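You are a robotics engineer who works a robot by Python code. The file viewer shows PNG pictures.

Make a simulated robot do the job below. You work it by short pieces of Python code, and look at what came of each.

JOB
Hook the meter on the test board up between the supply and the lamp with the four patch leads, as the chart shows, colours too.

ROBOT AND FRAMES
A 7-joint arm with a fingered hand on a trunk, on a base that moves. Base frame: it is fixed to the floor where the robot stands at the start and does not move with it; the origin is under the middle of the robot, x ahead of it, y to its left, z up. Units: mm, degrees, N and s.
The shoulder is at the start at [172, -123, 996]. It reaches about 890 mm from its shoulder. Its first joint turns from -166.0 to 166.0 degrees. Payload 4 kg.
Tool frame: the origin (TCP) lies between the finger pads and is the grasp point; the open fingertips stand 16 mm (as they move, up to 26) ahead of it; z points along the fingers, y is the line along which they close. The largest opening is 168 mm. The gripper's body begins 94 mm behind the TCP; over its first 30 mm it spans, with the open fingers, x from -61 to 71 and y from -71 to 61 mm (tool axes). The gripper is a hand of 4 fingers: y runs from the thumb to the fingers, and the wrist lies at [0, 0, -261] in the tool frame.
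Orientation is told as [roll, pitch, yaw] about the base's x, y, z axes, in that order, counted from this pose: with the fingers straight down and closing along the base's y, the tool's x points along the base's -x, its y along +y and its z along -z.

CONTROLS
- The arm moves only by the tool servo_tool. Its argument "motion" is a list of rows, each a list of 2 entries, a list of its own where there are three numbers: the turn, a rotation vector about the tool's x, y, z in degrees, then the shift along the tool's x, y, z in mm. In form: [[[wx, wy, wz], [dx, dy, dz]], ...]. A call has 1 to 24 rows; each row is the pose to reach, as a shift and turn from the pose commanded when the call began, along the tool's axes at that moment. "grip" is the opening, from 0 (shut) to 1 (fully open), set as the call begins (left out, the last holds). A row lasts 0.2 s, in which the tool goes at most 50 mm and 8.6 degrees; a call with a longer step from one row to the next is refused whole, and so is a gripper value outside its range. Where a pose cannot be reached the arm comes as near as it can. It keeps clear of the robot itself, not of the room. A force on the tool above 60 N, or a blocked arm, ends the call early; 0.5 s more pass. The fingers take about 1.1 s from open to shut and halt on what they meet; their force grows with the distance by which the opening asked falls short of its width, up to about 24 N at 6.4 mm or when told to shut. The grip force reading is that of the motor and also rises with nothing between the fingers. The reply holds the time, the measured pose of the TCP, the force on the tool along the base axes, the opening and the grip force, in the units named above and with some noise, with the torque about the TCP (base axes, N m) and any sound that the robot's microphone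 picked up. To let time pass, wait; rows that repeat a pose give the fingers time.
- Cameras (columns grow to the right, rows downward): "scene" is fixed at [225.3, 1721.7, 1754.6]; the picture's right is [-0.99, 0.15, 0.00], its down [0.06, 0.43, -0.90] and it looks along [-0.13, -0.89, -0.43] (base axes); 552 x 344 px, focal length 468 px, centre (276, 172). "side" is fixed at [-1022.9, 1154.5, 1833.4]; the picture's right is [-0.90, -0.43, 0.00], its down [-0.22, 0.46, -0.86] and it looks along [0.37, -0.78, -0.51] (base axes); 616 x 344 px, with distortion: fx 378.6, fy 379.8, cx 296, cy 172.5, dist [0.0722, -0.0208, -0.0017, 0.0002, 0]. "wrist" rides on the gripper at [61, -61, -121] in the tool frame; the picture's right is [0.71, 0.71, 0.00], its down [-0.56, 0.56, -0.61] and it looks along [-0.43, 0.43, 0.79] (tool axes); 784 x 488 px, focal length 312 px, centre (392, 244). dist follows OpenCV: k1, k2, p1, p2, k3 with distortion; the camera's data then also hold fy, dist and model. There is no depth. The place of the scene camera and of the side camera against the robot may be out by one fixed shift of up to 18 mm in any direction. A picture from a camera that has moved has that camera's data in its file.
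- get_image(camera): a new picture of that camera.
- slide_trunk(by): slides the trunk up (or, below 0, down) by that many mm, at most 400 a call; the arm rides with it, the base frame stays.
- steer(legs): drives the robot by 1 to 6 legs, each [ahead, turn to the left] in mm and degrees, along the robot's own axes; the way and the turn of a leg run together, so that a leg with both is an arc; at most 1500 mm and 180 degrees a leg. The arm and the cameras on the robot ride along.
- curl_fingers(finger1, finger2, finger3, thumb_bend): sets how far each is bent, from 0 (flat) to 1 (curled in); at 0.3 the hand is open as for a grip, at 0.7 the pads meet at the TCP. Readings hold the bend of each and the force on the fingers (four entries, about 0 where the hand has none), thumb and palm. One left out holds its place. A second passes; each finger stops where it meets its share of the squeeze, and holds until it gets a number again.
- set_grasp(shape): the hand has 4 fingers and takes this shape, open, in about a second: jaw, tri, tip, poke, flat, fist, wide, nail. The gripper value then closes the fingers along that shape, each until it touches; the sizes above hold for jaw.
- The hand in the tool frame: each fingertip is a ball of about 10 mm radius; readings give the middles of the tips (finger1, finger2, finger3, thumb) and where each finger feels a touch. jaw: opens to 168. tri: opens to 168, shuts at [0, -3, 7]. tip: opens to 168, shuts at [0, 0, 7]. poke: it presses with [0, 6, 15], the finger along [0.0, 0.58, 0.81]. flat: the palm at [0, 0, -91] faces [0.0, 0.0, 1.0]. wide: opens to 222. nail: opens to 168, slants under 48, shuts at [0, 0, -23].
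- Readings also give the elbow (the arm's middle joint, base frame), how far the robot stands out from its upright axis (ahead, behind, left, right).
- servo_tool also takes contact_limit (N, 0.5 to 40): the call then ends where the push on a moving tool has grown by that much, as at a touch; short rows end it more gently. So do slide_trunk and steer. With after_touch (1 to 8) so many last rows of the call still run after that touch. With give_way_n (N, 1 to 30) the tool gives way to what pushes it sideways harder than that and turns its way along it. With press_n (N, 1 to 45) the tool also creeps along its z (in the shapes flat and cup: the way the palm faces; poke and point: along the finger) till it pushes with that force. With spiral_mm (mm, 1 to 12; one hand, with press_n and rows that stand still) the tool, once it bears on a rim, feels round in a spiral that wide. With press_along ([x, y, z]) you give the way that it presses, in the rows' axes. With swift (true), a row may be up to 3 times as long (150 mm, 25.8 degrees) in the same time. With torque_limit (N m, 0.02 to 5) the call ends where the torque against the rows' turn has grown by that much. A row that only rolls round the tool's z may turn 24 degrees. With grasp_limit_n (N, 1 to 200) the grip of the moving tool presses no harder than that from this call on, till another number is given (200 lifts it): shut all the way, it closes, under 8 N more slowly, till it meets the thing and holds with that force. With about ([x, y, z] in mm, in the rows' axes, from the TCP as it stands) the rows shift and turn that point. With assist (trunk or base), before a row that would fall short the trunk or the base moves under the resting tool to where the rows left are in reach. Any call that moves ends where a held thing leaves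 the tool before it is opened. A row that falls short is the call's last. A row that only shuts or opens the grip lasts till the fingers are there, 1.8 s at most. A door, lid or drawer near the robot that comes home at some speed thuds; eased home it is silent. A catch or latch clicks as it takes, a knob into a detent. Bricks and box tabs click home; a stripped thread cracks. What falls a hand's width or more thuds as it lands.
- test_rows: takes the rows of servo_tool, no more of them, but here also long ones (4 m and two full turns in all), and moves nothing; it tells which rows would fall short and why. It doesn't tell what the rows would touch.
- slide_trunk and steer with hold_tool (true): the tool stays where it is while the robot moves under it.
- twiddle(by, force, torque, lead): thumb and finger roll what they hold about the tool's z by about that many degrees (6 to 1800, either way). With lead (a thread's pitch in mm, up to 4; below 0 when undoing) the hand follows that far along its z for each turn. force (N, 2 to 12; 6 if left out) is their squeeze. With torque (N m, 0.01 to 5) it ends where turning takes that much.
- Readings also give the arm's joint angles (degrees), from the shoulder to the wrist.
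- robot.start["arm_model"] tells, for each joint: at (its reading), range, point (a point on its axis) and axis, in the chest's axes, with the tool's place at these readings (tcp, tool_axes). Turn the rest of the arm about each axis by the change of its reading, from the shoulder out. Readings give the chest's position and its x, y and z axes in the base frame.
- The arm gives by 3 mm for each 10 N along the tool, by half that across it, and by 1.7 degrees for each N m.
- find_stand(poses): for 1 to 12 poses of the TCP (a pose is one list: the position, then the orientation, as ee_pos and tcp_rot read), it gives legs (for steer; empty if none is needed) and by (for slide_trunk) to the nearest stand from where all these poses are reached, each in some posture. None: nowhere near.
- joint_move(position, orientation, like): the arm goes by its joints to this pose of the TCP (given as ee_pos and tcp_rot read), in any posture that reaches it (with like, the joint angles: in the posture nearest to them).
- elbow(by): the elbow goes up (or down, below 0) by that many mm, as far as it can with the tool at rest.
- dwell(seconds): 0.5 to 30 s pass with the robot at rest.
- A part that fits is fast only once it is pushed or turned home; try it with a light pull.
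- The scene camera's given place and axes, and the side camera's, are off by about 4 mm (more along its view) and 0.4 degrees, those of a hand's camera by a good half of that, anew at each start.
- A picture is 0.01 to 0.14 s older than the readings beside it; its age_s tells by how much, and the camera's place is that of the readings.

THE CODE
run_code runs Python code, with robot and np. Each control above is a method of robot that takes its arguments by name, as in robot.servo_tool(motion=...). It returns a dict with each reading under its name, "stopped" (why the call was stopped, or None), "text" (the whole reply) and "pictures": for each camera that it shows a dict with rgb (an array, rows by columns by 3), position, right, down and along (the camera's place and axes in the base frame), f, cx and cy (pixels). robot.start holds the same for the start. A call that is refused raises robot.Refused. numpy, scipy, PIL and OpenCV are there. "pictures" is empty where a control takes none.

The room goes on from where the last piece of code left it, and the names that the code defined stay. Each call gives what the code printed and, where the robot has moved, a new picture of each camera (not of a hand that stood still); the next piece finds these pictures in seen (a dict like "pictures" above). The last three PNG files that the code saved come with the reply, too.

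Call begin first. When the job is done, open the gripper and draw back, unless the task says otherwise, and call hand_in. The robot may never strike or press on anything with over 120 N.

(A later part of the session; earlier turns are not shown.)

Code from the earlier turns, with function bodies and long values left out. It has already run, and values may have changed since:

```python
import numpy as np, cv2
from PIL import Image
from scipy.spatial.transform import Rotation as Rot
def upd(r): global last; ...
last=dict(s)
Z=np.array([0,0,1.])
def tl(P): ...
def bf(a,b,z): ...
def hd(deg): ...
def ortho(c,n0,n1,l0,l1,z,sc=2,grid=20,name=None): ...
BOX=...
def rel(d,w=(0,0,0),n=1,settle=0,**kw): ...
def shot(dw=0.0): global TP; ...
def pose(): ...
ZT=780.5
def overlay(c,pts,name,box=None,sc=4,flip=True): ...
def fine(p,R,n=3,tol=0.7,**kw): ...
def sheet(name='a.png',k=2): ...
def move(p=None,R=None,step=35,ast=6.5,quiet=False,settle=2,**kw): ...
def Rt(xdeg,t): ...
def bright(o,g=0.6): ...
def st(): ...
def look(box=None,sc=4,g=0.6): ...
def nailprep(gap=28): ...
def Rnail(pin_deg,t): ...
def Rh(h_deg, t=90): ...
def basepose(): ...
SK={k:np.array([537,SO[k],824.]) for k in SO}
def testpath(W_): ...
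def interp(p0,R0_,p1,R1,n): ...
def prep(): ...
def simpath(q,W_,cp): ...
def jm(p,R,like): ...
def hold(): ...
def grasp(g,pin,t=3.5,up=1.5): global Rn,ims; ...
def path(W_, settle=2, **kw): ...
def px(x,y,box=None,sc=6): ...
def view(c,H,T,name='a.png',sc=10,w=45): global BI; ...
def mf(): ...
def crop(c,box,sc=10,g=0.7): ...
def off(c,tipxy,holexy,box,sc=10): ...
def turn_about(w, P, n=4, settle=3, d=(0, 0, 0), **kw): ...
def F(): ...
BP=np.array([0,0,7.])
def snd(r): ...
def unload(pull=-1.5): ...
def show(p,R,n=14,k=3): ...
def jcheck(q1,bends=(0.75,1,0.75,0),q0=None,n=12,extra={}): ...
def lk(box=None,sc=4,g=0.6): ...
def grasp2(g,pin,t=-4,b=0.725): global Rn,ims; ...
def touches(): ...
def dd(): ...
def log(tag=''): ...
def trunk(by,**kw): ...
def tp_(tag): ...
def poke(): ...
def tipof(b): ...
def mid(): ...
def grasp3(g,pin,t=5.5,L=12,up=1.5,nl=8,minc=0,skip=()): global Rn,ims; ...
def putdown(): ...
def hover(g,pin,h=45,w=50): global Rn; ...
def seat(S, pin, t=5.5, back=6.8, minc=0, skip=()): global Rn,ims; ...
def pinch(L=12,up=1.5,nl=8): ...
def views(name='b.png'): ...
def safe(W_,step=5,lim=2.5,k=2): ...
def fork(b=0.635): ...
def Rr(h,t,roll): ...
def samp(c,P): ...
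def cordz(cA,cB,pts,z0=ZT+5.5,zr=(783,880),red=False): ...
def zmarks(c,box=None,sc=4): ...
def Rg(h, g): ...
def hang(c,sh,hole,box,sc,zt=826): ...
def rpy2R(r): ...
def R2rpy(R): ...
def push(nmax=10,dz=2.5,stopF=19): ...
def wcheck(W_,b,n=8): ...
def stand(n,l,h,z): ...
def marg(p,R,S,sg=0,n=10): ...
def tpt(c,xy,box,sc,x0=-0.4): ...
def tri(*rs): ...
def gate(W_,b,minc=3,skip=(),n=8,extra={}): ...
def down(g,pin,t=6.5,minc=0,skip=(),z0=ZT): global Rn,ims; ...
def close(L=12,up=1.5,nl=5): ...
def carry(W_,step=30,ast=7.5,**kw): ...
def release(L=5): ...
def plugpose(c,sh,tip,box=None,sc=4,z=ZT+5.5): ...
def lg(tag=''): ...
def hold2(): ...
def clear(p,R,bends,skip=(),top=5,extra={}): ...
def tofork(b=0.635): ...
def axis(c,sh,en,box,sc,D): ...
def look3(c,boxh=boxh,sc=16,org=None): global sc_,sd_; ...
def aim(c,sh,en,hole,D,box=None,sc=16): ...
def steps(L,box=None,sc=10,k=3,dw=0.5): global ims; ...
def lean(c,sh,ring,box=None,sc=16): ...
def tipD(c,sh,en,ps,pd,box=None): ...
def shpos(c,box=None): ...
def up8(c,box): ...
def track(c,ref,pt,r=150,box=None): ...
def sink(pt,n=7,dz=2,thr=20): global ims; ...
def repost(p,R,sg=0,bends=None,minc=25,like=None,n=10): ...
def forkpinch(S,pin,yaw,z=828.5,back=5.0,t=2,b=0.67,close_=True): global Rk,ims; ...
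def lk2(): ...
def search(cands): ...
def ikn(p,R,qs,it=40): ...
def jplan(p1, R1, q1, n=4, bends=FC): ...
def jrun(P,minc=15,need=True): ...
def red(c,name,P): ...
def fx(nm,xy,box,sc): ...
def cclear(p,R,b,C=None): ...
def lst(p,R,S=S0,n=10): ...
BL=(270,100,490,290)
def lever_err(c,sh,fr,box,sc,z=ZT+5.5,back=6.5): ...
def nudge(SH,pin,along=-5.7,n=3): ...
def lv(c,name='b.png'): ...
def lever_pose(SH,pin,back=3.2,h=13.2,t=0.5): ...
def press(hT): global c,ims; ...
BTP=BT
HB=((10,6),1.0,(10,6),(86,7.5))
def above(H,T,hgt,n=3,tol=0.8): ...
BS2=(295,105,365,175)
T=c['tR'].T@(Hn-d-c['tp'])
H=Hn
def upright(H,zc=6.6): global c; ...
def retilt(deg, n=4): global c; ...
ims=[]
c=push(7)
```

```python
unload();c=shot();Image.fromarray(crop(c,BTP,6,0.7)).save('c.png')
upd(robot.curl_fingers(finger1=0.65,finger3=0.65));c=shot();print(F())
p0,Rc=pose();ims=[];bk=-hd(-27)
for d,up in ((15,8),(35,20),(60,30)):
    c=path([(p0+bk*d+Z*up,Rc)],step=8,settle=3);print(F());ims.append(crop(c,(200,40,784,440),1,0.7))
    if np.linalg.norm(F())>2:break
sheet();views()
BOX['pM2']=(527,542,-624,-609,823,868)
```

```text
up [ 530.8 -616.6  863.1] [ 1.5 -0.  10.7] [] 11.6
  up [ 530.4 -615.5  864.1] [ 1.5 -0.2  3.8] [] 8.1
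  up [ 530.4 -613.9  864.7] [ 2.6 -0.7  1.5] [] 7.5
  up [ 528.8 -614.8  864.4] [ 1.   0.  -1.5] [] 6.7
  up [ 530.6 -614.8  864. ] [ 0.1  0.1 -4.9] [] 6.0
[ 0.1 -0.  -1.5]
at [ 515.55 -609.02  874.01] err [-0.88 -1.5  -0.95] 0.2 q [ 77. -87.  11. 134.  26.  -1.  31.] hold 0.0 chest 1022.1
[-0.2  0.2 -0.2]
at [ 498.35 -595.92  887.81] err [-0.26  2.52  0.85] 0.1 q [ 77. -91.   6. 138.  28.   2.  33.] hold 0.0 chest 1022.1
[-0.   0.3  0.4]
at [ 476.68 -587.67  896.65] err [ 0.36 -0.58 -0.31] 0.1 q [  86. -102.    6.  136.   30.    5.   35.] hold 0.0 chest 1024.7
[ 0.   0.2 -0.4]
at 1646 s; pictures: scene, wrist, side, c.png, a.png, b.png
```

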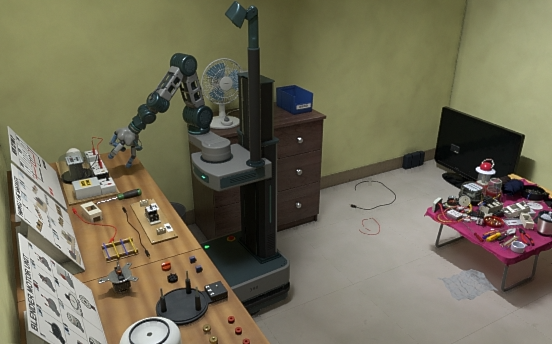

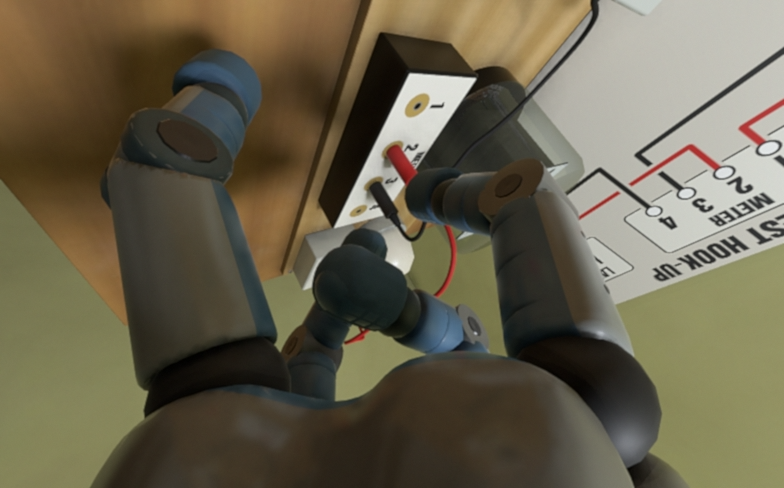

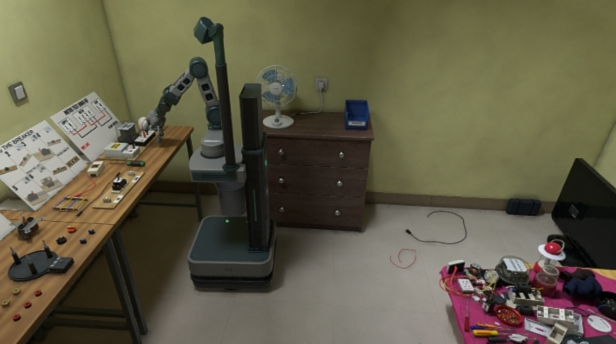

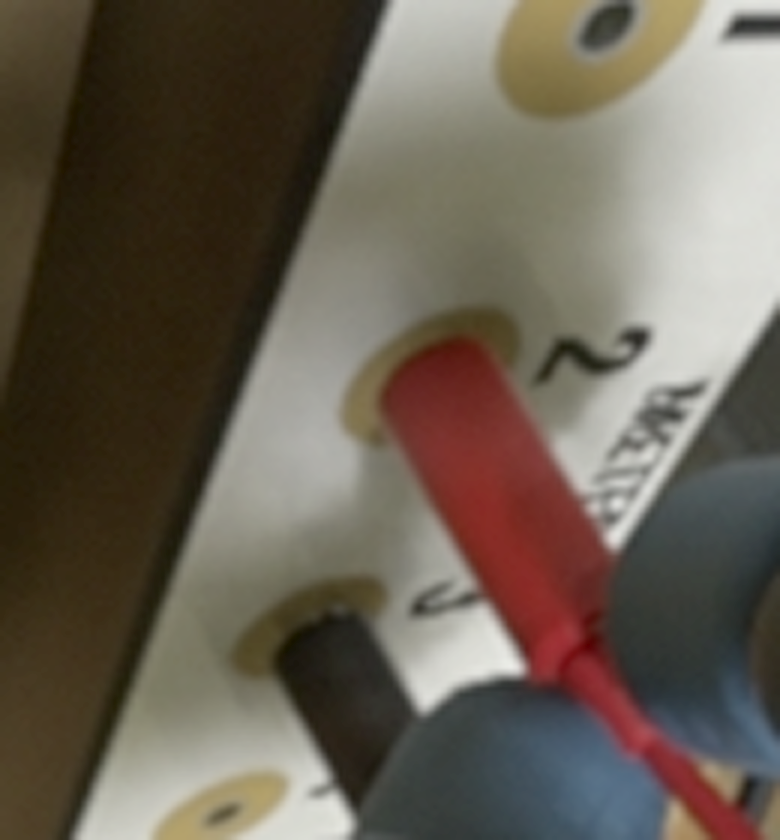

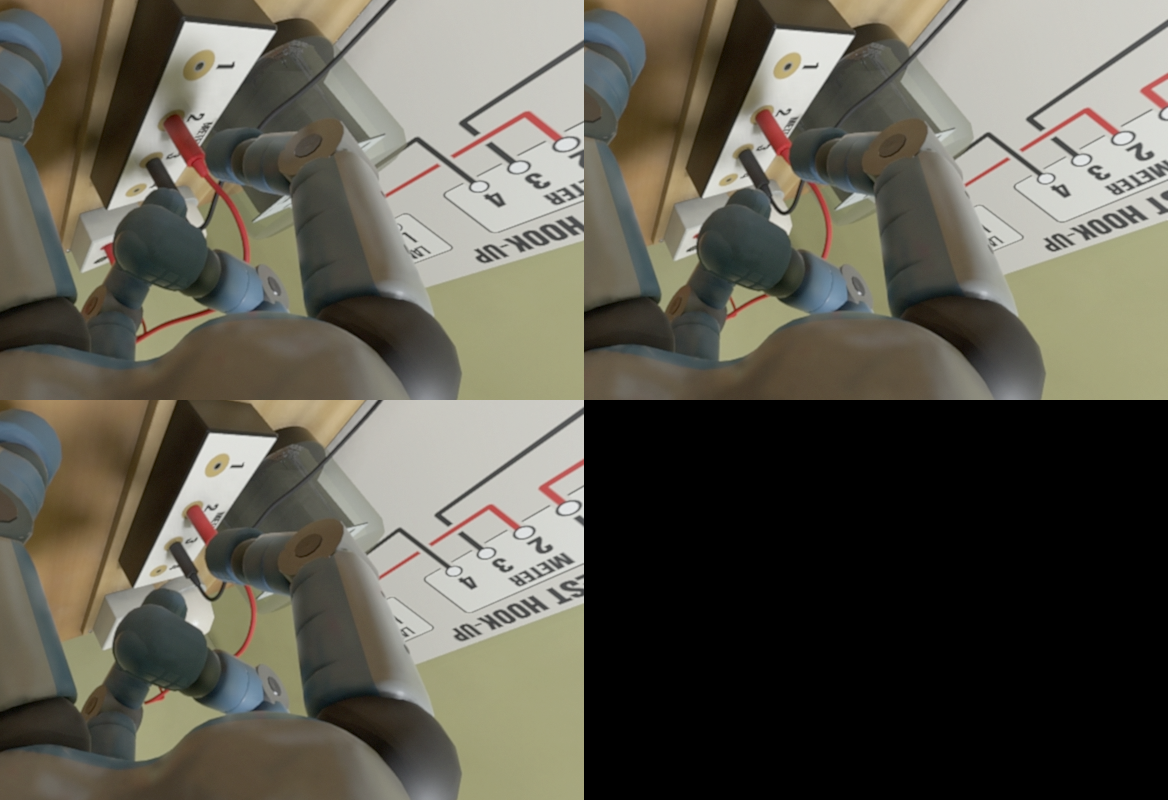

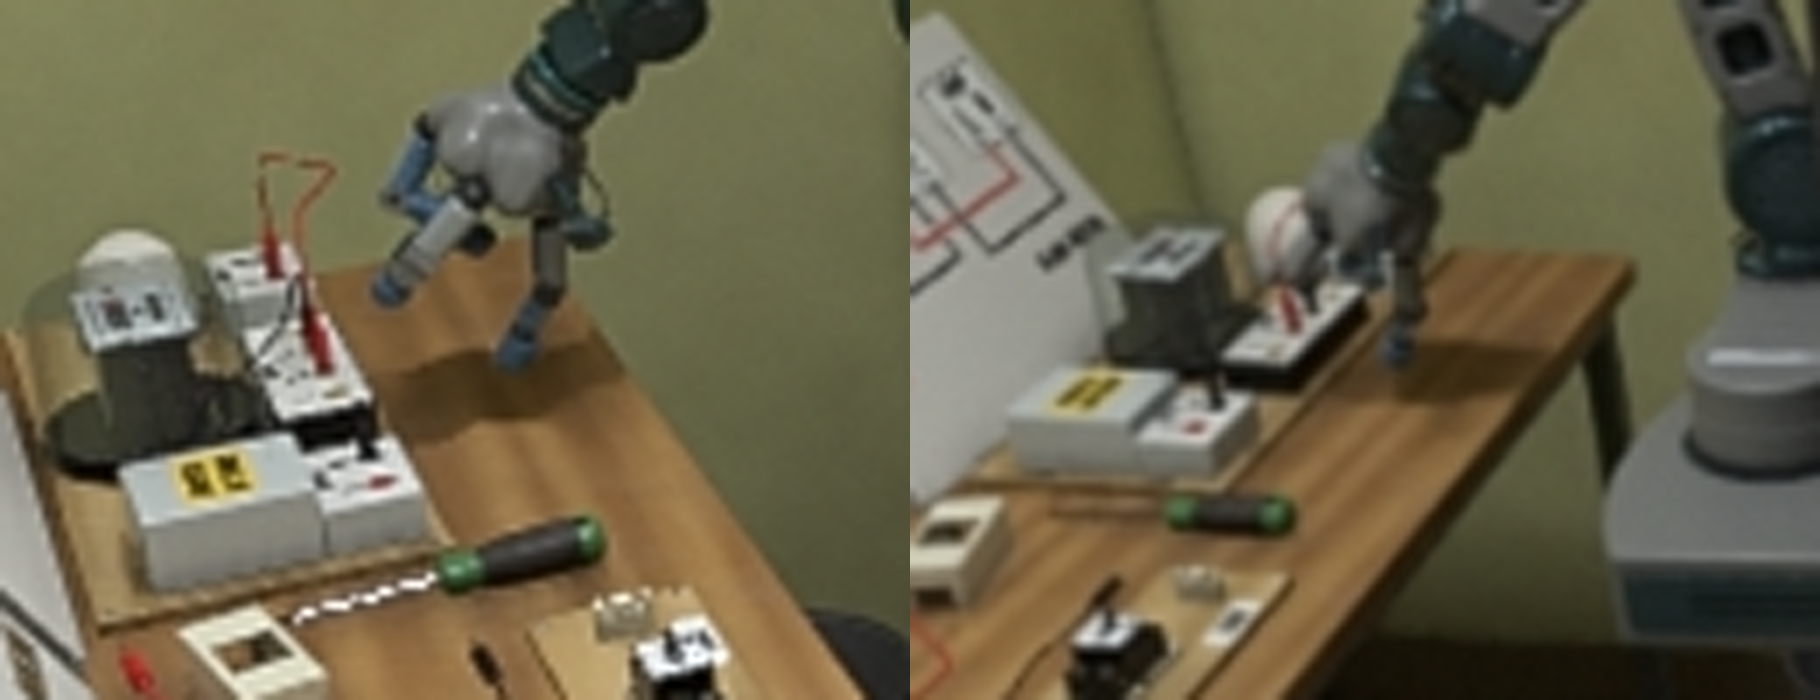

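```python
BOX['archR']=(505,550,-805,-615,863,945)
pl,Rl=lever_pose(bf(524,-236,786),-90);LB=((25,7),1.0,(25,7),(46,7))
print('b2a',clear(pl,Rl,LB,top=6));lst(pl,Rl,n=6)
for nm in('LN','M4'):
  for h in(15,25,35):
    R=Rnail(h,-50);p=bf(*SK[nm])+42*Z-R@BP
    print(nm,h,clear(p,R,HB,top=4,skip=('table','board')),[marg(p,R,stand(n0,l0,2.5,1050),0,n=8) for n0,l0 in((-21,-392),(-70,-425))])
```

```text
b2a [(-3.6, 'brkboard', 'f1tip'), (3.0, 'table', 'f1tip'), (3.0, 'table', 'f3tip'), (3.4, 'table', 'f4tip'), (5.4, 'clip1', 'f1dist0.4'), (27.6, 'sdr', 'f4dist0.6')]
    50 [ 50 -85  47  81   1  52 -53]
    39 [-50  48  33 108   1  39 -86]
    33 [  8 -34  30 114   1  37 -61]
LN 15 [(-1.0, 'archR', 'f1dist0.6'), (9.4, 'pLL', 'f1dist0.2'), (20.8, 'lampT', 'f4tip'), (51.3, 'lamp', 'f3tip')] [(34, [95, -36, 52, 79, -50, 18, -41]), (38, [90, -38, 52, 80, -46, 15, -38])]
LN 25 [(5.5, 'archR', 'f1dist0.6'), (12.1, 'pLL', 'f1dist0.2'), (17.5, 'lampT', 'f4tip'), (49.7, 'lamp', 'f3tip')] [(23, [84, -20, 58, 69, -61, 29, -43]), (20, [46, 24, 56, 73, -64, 31, -48])]
LN 35 [(12.3, 'archR', 'f1dist0.6'), (14.2, 'lampT', 'f4tip'), (15.3, 'pLL', 'f1dist0.2'), (48.2, 'lamp', 'f3tip')] [None, (9, [68, -5, 71, 44, -75, 38, -32])]
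M4 15 [(-15.8, 'archR', 'f2prox'), (7.0, 'pM3', 'f1dist0.2'), (22.6, 'metT', 'f4tip'), (27.1, 'meter', 'f3tip')] [(40, [104, -64, 38, 107, -38, 0, -40]), (52, [111, -81, 45, 91, -32, 3, -29])]
M4 25 [(-15.8, 'archR', 'f3prox'), (10.0, 'pM3', 'f1dist0.2'), (19.3, 'metT', 'f4tip'), (25.4, 'meter', 'f3tip')] [(36, [85, -36, 37, 110, -48, 9, -54]), (42, [94, -56, 43, 97, -42, 7, -42])]
M4 35 [(-16.6, 'archR', 'f3prox'), (13.3, 'pM3', 'f1dist0.2'), (15.8, 'metT', 'f4tip'), (23.7, 'meter', 'f3tip')] [(30, [88, -37, 44, 97, -54, 20, -55]), (34, [91, -49, 48, 88, -50, 17, -46])]
at 1646 s; pictures: none, as the robot has not moved
```

```python
upd(robot.curl_fingers(thumb_bend=0.53,finger1=0.64,finger3=0.64));shot();LB=((22,7),1.0,(22,7),(46,7))
W=[(bf(450,-570,960),Rnail(-15,-30)),(bf(470,-420,980),Rnail(35,-8)),(bf(520,-250,930),Rl)]
gate(W,LB);c=path(W);st();Image.fromarray(bright(ortho(c,440,640,-380,-100,786,sc=4),0.7)).save('a.png')
```

```text
(27.5, 'archR', 'f3tip') (58.0, 'archR', 'f3tip') (105.9, 'pSN', 'f3tip') every row is in reach
at [ 518.92 -249.67  930.27] err [-1.08  0.33  0.27] 0.4 q [ 42. -75.  26.  81.   1.  74. -56.] hold 0.0 chest 1021.1
  tips [[21.5, -0.5, 5.5], [0.3, -23.7, -51.9], [-21.6, 1.0, 7.6], [-0.2, -45.4, 6.5]] ff [0.1, 0.1, 0.0, 0.0, 0.0] gf 0.0 F [0.0, -0.8, -0.7] [-0.03, 0.22, -0.1] 
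  touch
at 1653 s; pictures: scene, wrist, side, a.png
```

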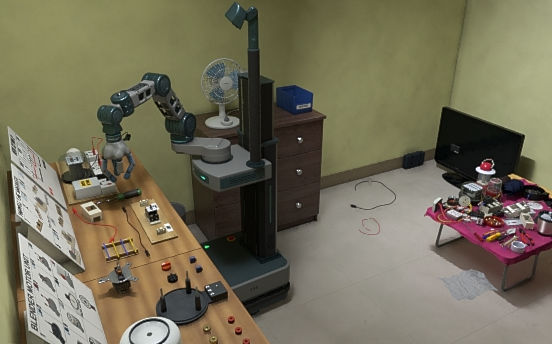

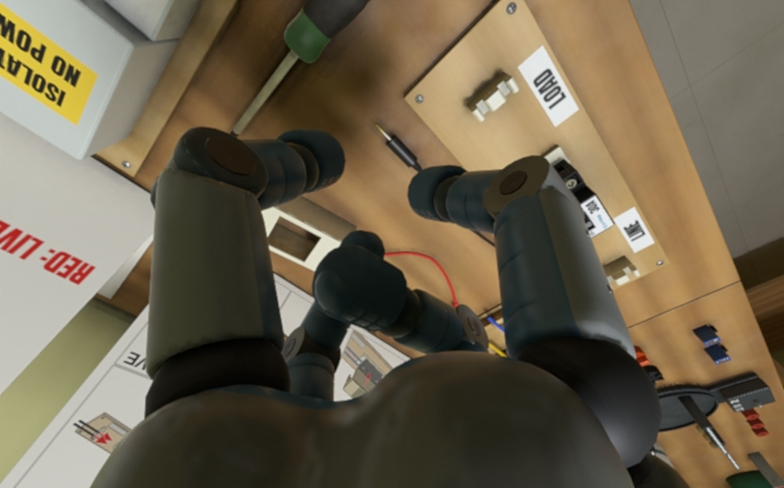

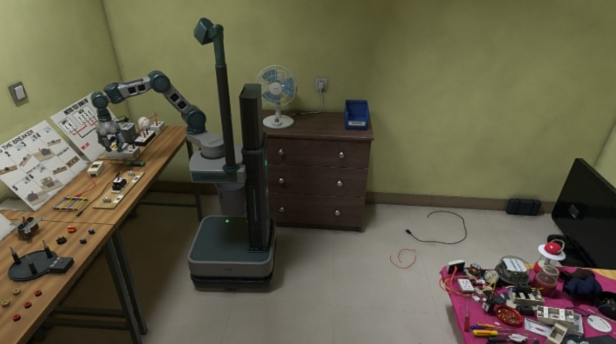

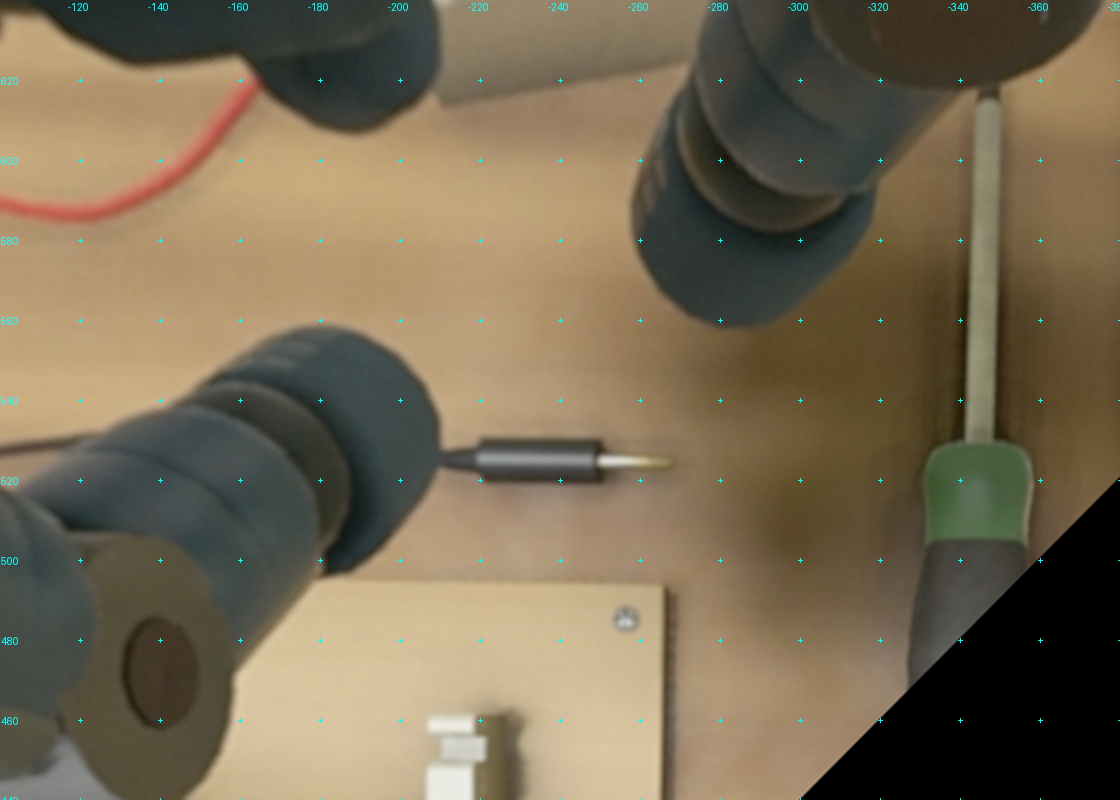

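```python
upd(robot.curl_fingers(finger1=0.66,finger3=0.66));shot();st();LB=((18.5,7),1.0,(18.5,7),(45.5,7))
SH=bf(525.3,-220,786);pin=-90.5;pl,Rl=lever_pose(SH,pin);print(clear(pl,Rl,LB,top=6))
W=[(pl+40*Z,Rl),(pl+10*Z,Rl)];gate(W,LB);c=path(W,step=12,settle=3);print(F())
Image.fromarray(crop(c,BL,5,0.6)).save('a.png')
```

```text
tips [[17.9, -0.9, 6.5], [0.3, -23.7, -51.9], [-18.3, 0.0, 7.1], [-0.2, -45.4, 6.5]] ff [0.0, 0.1, 0.0, 0.0, 0.0] gf 0.0 F [-0.2, 0.0, 0.2] [0.03, -0.11, -0.15] 
  touch 
[(2.8, 'brkboard', 'f1tip'), (3.0, 'table', 'f1tip'), (3.0, 'table', 'f3tip'), (3.4, 'table', 'f4tip'), (10.0, 'clip1', 'f1dist0.6'), (30.6, 'cover', 'f3dist1.0')]
(34.6, 'clip1', 'f1tip') (9.1, 'brkboard', 'f1tip') every row is in reach
at [ 527.   -216.03  809.19] err [ 1.67  0.71 -0.81] 0.4 q [ 44. -81.  43.  80.   1.  57. -51.] hold 0.0 chest 1029.9
[ 0.1 -0.4 -0.2]
at 1657 s; pictures: scene, wrist, side, a.png
```

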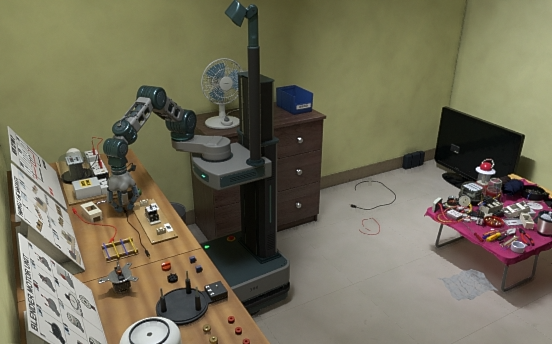

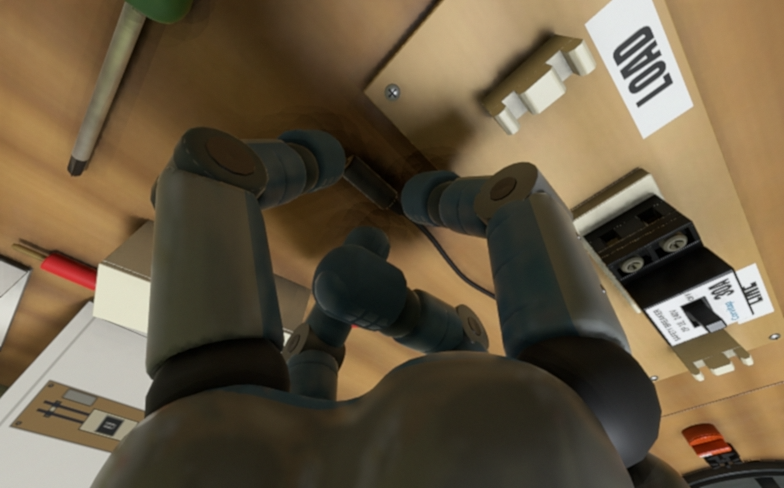

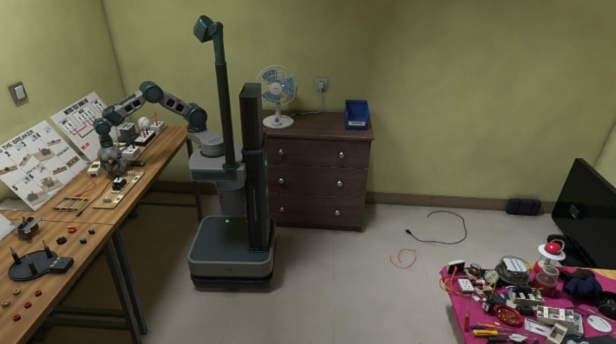

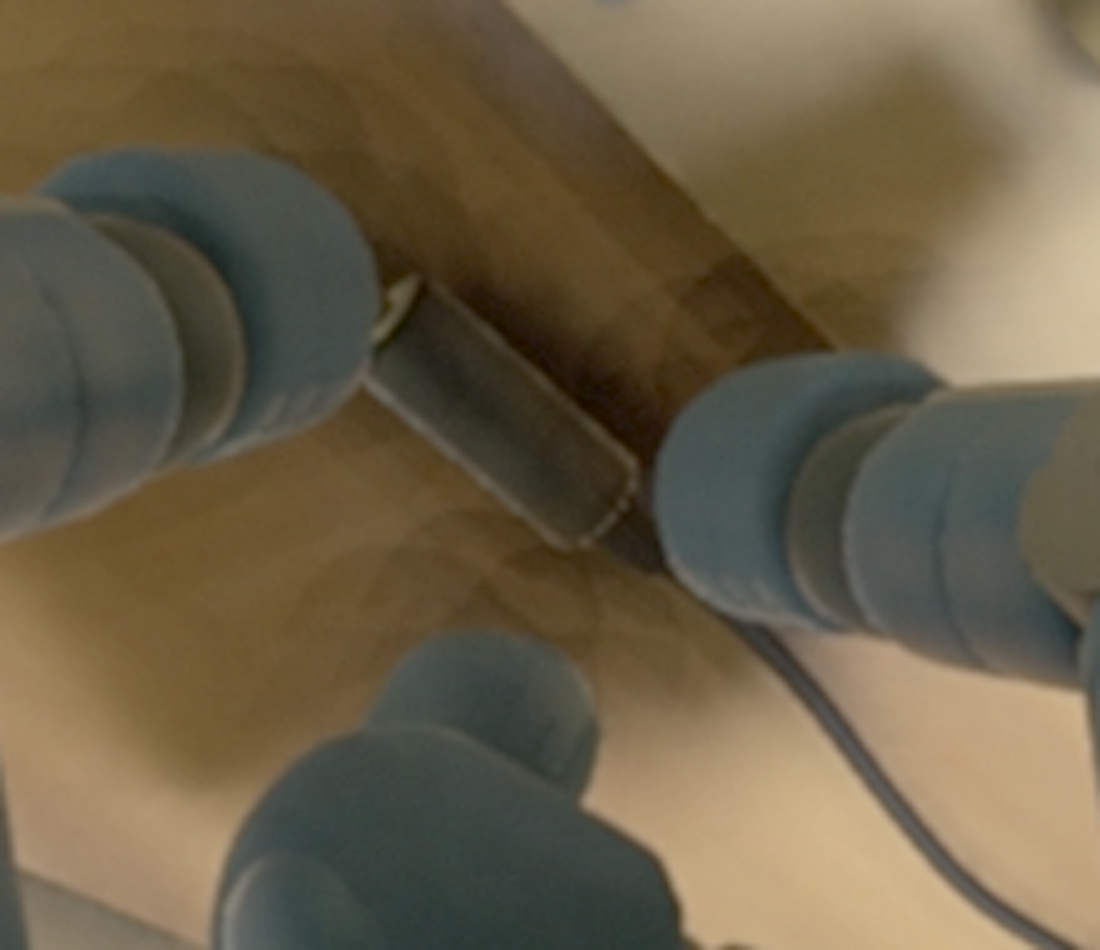

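```python
SH,pin=lever_err(c,(603,514),(392,324),BL,5)
hT=nudge(SH,pin,along=-3.6,n=4);z0T=last['fingertips'][3][2];press(hT)
```

```text
shoulder [ 527.4 -220.2  786. ] heading -91.6 len 30.1 hand heading -90.7
fork along -3.6 across -0.3 h 21.9 | thumb from face 11.3 across 0.4 h 22.7
  err along 0.0 across -0.4 h 22.7
thumb h 18.0 fork h 17.1 None [-0.  -0.9 -0.5] [0.1, 0.1, 0.0, 0.1, 0.1] [ -0.2 -45.4   6.5]
thumb h 17.3 fork h 16.5 None [-0.3 -0.7  1.2] [0.0, 0.0, 0.0, 0.0, 0.3] [ -0.2 -45.4   6.5]
thumb h 15.2 fork h 14.0 None [0.4 0.4 0.9] [0.0, 0.1, 0.1, 0.0, 0.4] [  0.1 -44.9   6.1]
thumb h 15.2 fork h 14.0 stop [ 0.4 -0.1  0.1] [0.0, 0.0, 0.0, 0.0, 0.4] [  0.1 -44.9   6.1]
at 1661 s; pictures: scene, wrist, side, a.png, b.png
```

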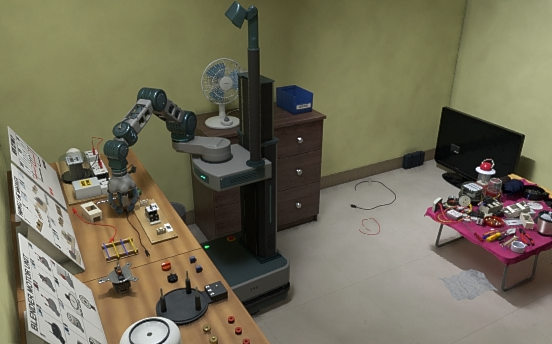

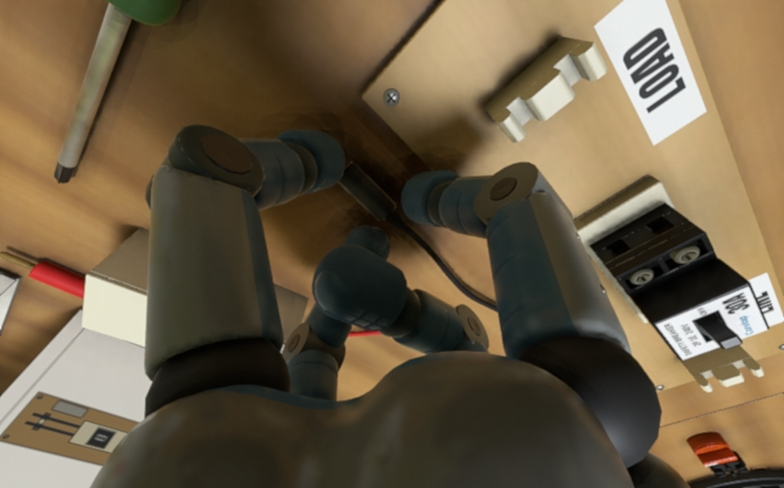

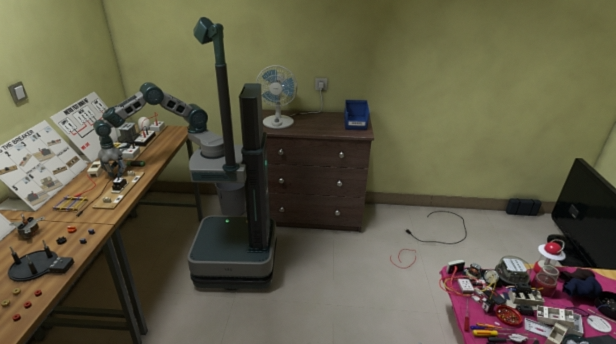

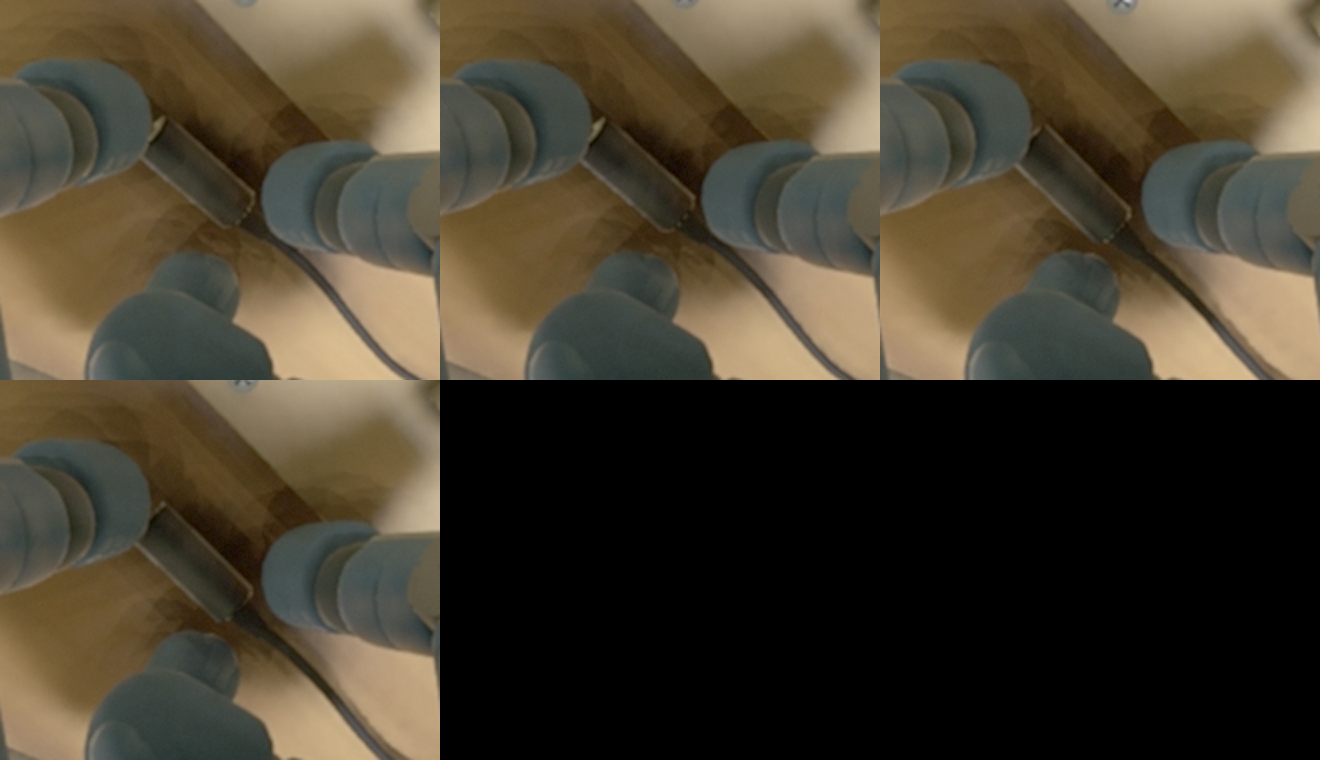

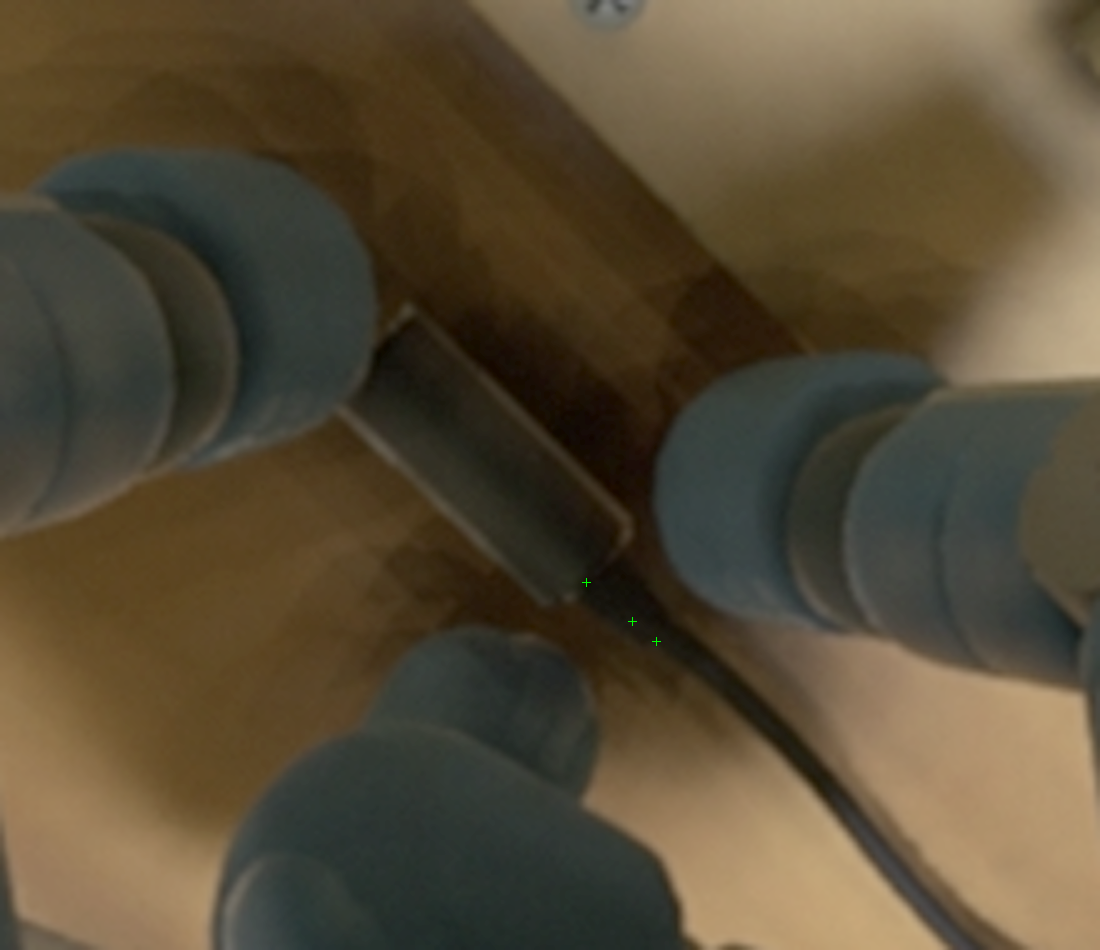

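```python
for k in range(2):
    r=trunk(-1.0,contact_limit=2.5);c=shot();t=np.array(last['fingertips']);print('thumb h %.1f fork h %.1f'%((c['tp']+c['tR']@t[3])[2]-ZT,(c['tp']+c['tR']@(t[0]+t[2])/2)[2]-ZT),r['stopped'] and 'stop',F(),last['finger forces'][:5],t[3])
    if last['finger forces'][4]>0.8:break
lv(c)
```

```text
thumb h 13.5 fork h 13.8 None [ 0.2 -0.2  2.6] [0.0, 0.0, 0.0, 0.1, 2.7] [  0.7 -45.2   7.6]
at 1661 s; pictures: scene, wrist, side, b.png
```

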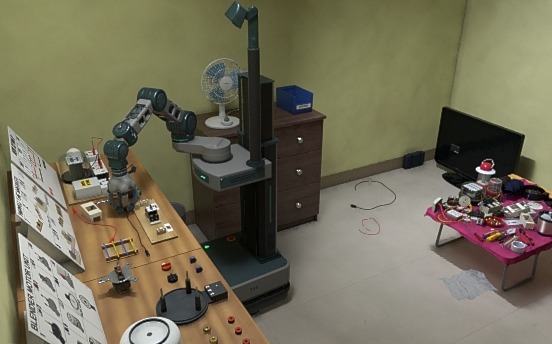

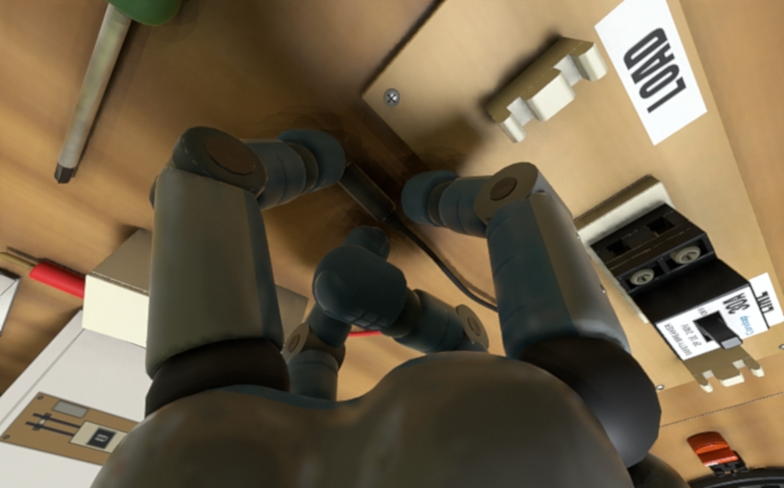

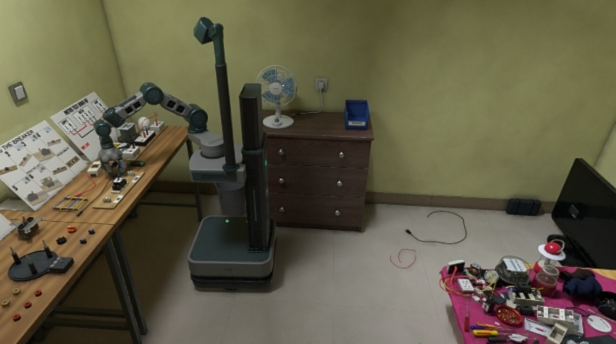

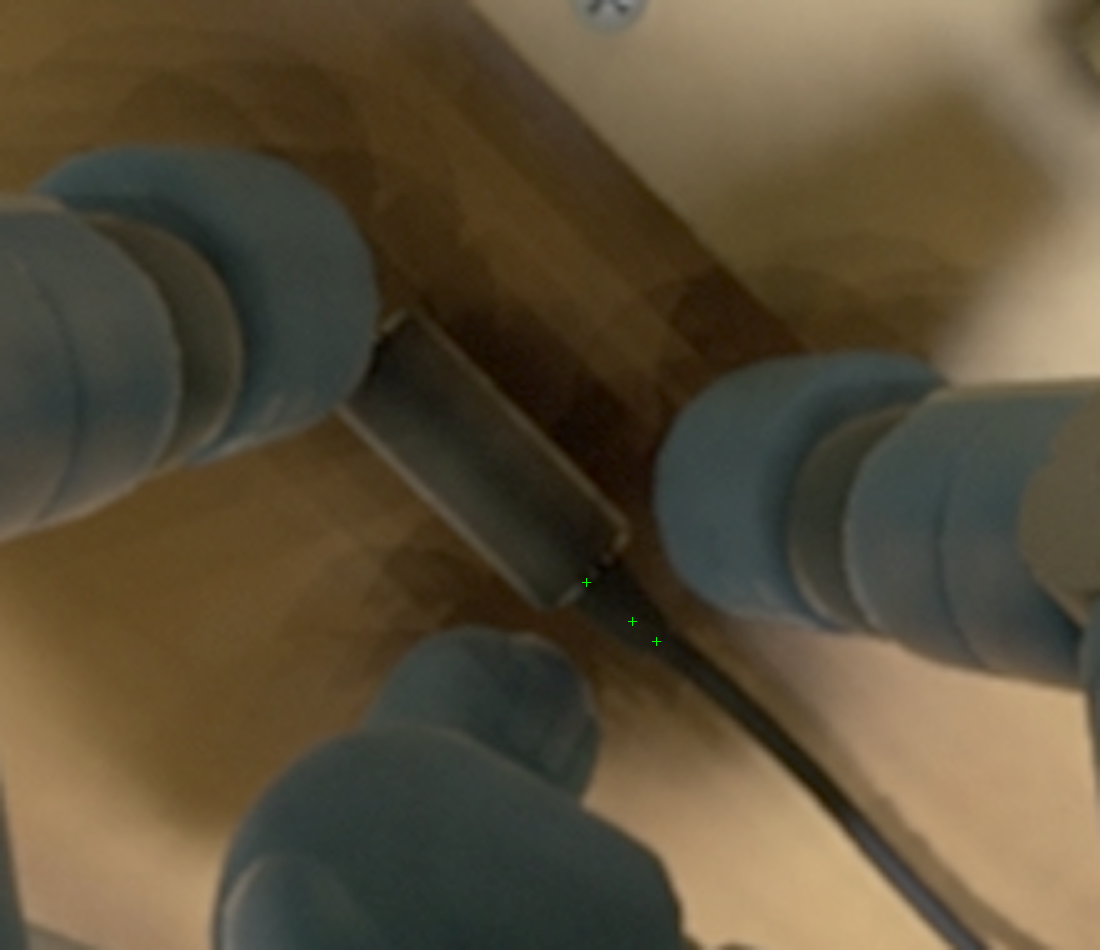

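```python
ims=[]
for b in(0.695,0.72):
    upd(robot.curl_fingers(finger1=b,finger3=b));c=shot();st();ims.append(crop(c,BL,3,0.5))
if hold()>4:
    p0,Rc=pose();c=path([(p0+45*Z,Rc)],step=12);st();ims.append(crop(c,BL,3,0.5))
sheet()
```

```text
tips [[12.3, -0.6, 7.0], [0.3, -23.7, -51.9], [-10.1, 0.1, 6.2], [-0.2, -44.6, 7.5]] ff [1.0, 0.1, 1.1, 0.0, 4.8] gf 3.4 F [-0.6, -0.1, 4.7] [-0.05, -0.21, 2.29] 
  touch [[4.0, -3.8, 9.5], -, [-3.7, -1.5, 8.0], [-0.6, -46.9, 18.5]]
  tips [[10.6, 0.7, 7.2], [0.3, -23.7, -51.9], [-9.0, 0.1, 5.6], [-0.3, -45.0, 6.7]] ff [6.6, 0.0, 7.1, 0.0, 2.5] gf 7.8 F [-0.4, 0.0, 1.8] [-0.04, -0.31, 1.9] 
  touch [[3.7, -1.3, 8.2], -, [-3.6, -1.1, 7.2], [0.4, -47.4, 17.3]]
at [ 525.44 -216.49  847.06] err [-0.21 -0.48  0.8 ] 0.2 q [ 44. -80.  38.  79.   1.  63. -51.] hold 6.8 chest 1023.7
  tips [[10.6, 0.7, 7.2], [0.3, -23.7, -51.9], [-9.0, 0.1, 5.6], [-0.3, -45.0, 6.7]] ff [6.8, 0.0, 7.0, 0.0, 0.0] gf 6.9 F [-0.5, -0.6, -0.4] [-0.05, -0.19, 0.45] 
  touch [[4.2, -1.6, 8.5], -, [-3.0, -0.3, 7.9], -]
at 1665 s; pictures: scene, wrist, side, a.png
```

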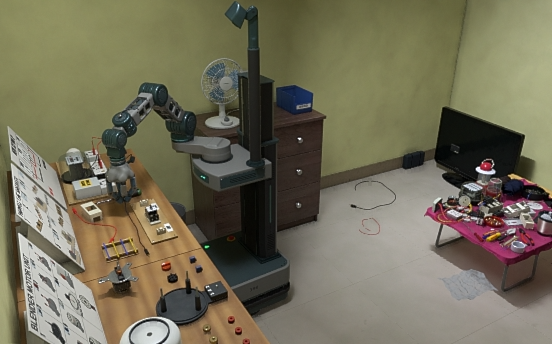

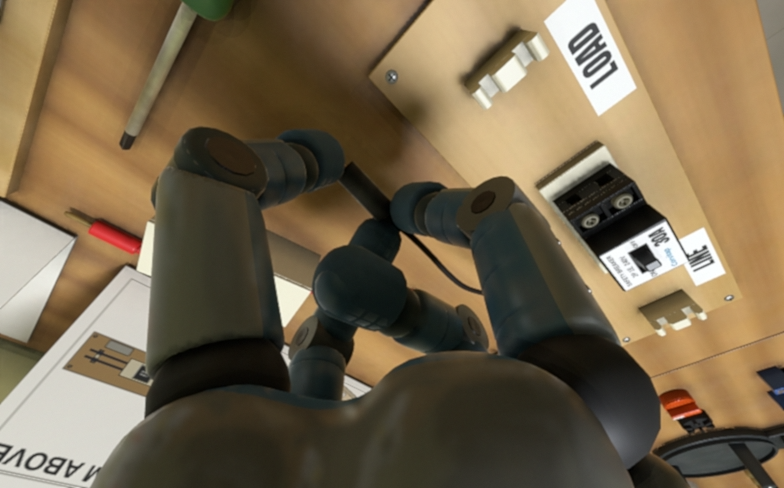

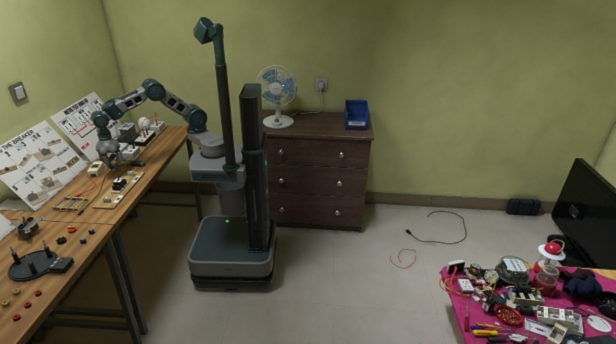

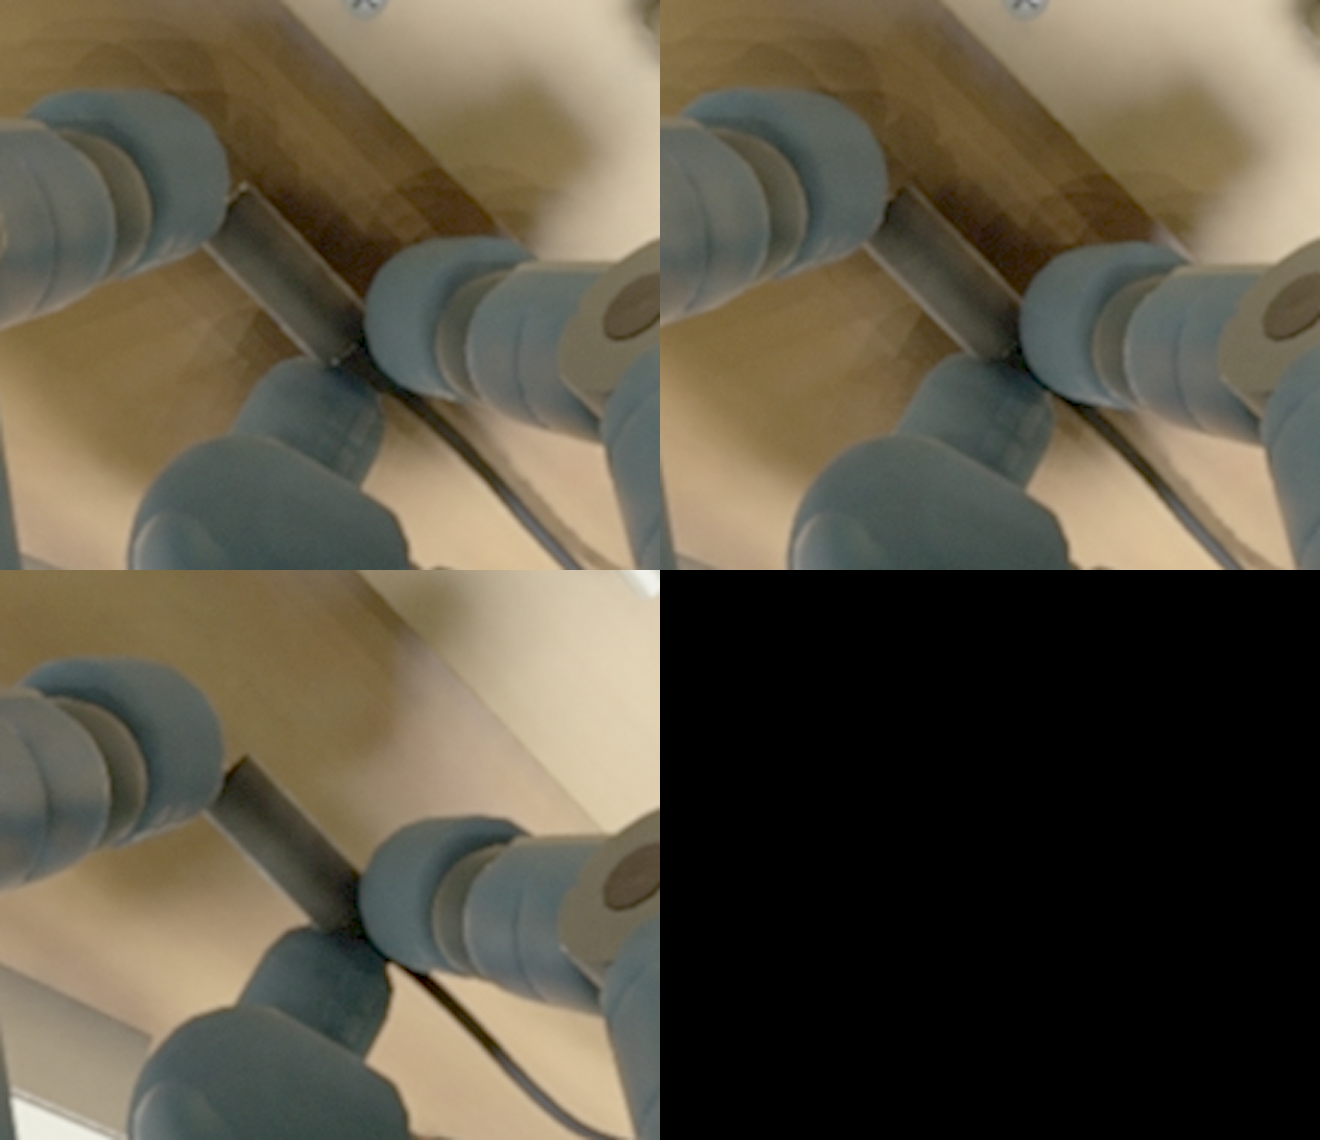

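```python
p0,Rc=pose();c=path([(p0+50*Z,Rc)],step=25)
upd(robot.curl_fingers(thumb_bend=0.575));c=shot();st();ims=[crop(c,BTP,5,0.5)]
upd(robot.curl_fingers(thumb_bend=0.335));c=shot();st();ims.append(crop(c,BTP,5,0.5));sheet()
Image.fromarray(crop(c,BTP,8,0.5)).save('b.png')
```

```text
at [ 523.82 -214.93  895.73] err [-1.62  1.55 -1.34] 0.1 q [ 42. -78.  34.  77.   2.  70. -52.] hold 6.8 chest 1023.7
  tips [[10.6, 0.7, 7.2], [0.3, -23.7, -51.9], [-9.0, 0.1, 5.6], [-0.1, -35.0, 5.3]] ff [6.5, 0.1, 6.7, 0.0, 0.2] gf 7.0 F [0.0, 0.5, 0.3] [0.11, -0.04, -0.29] 
  touch [[4.2, 0.0, 8.4], -, [-2.4, 0.2, 7.6], -]
  tips [[10.6, 0.7, 7.2], [0.3, -23.7, -51.9], [-9.0, 0.1, 5.6], [0.3, -86.1, 7.1]] ff [6.9, 0.0, 7.2, 0.1, 0.1] gf 7.2 F [-0.1, 0.8, 0.1] [-0.09, -0.12, -0.17] 
  touch [[3.8, -1.1, 7.7], -, [-2.0, -1.2, 7.5], -]
at 1668 s; pictures: scene, wrist, side, a.png, b.png
```

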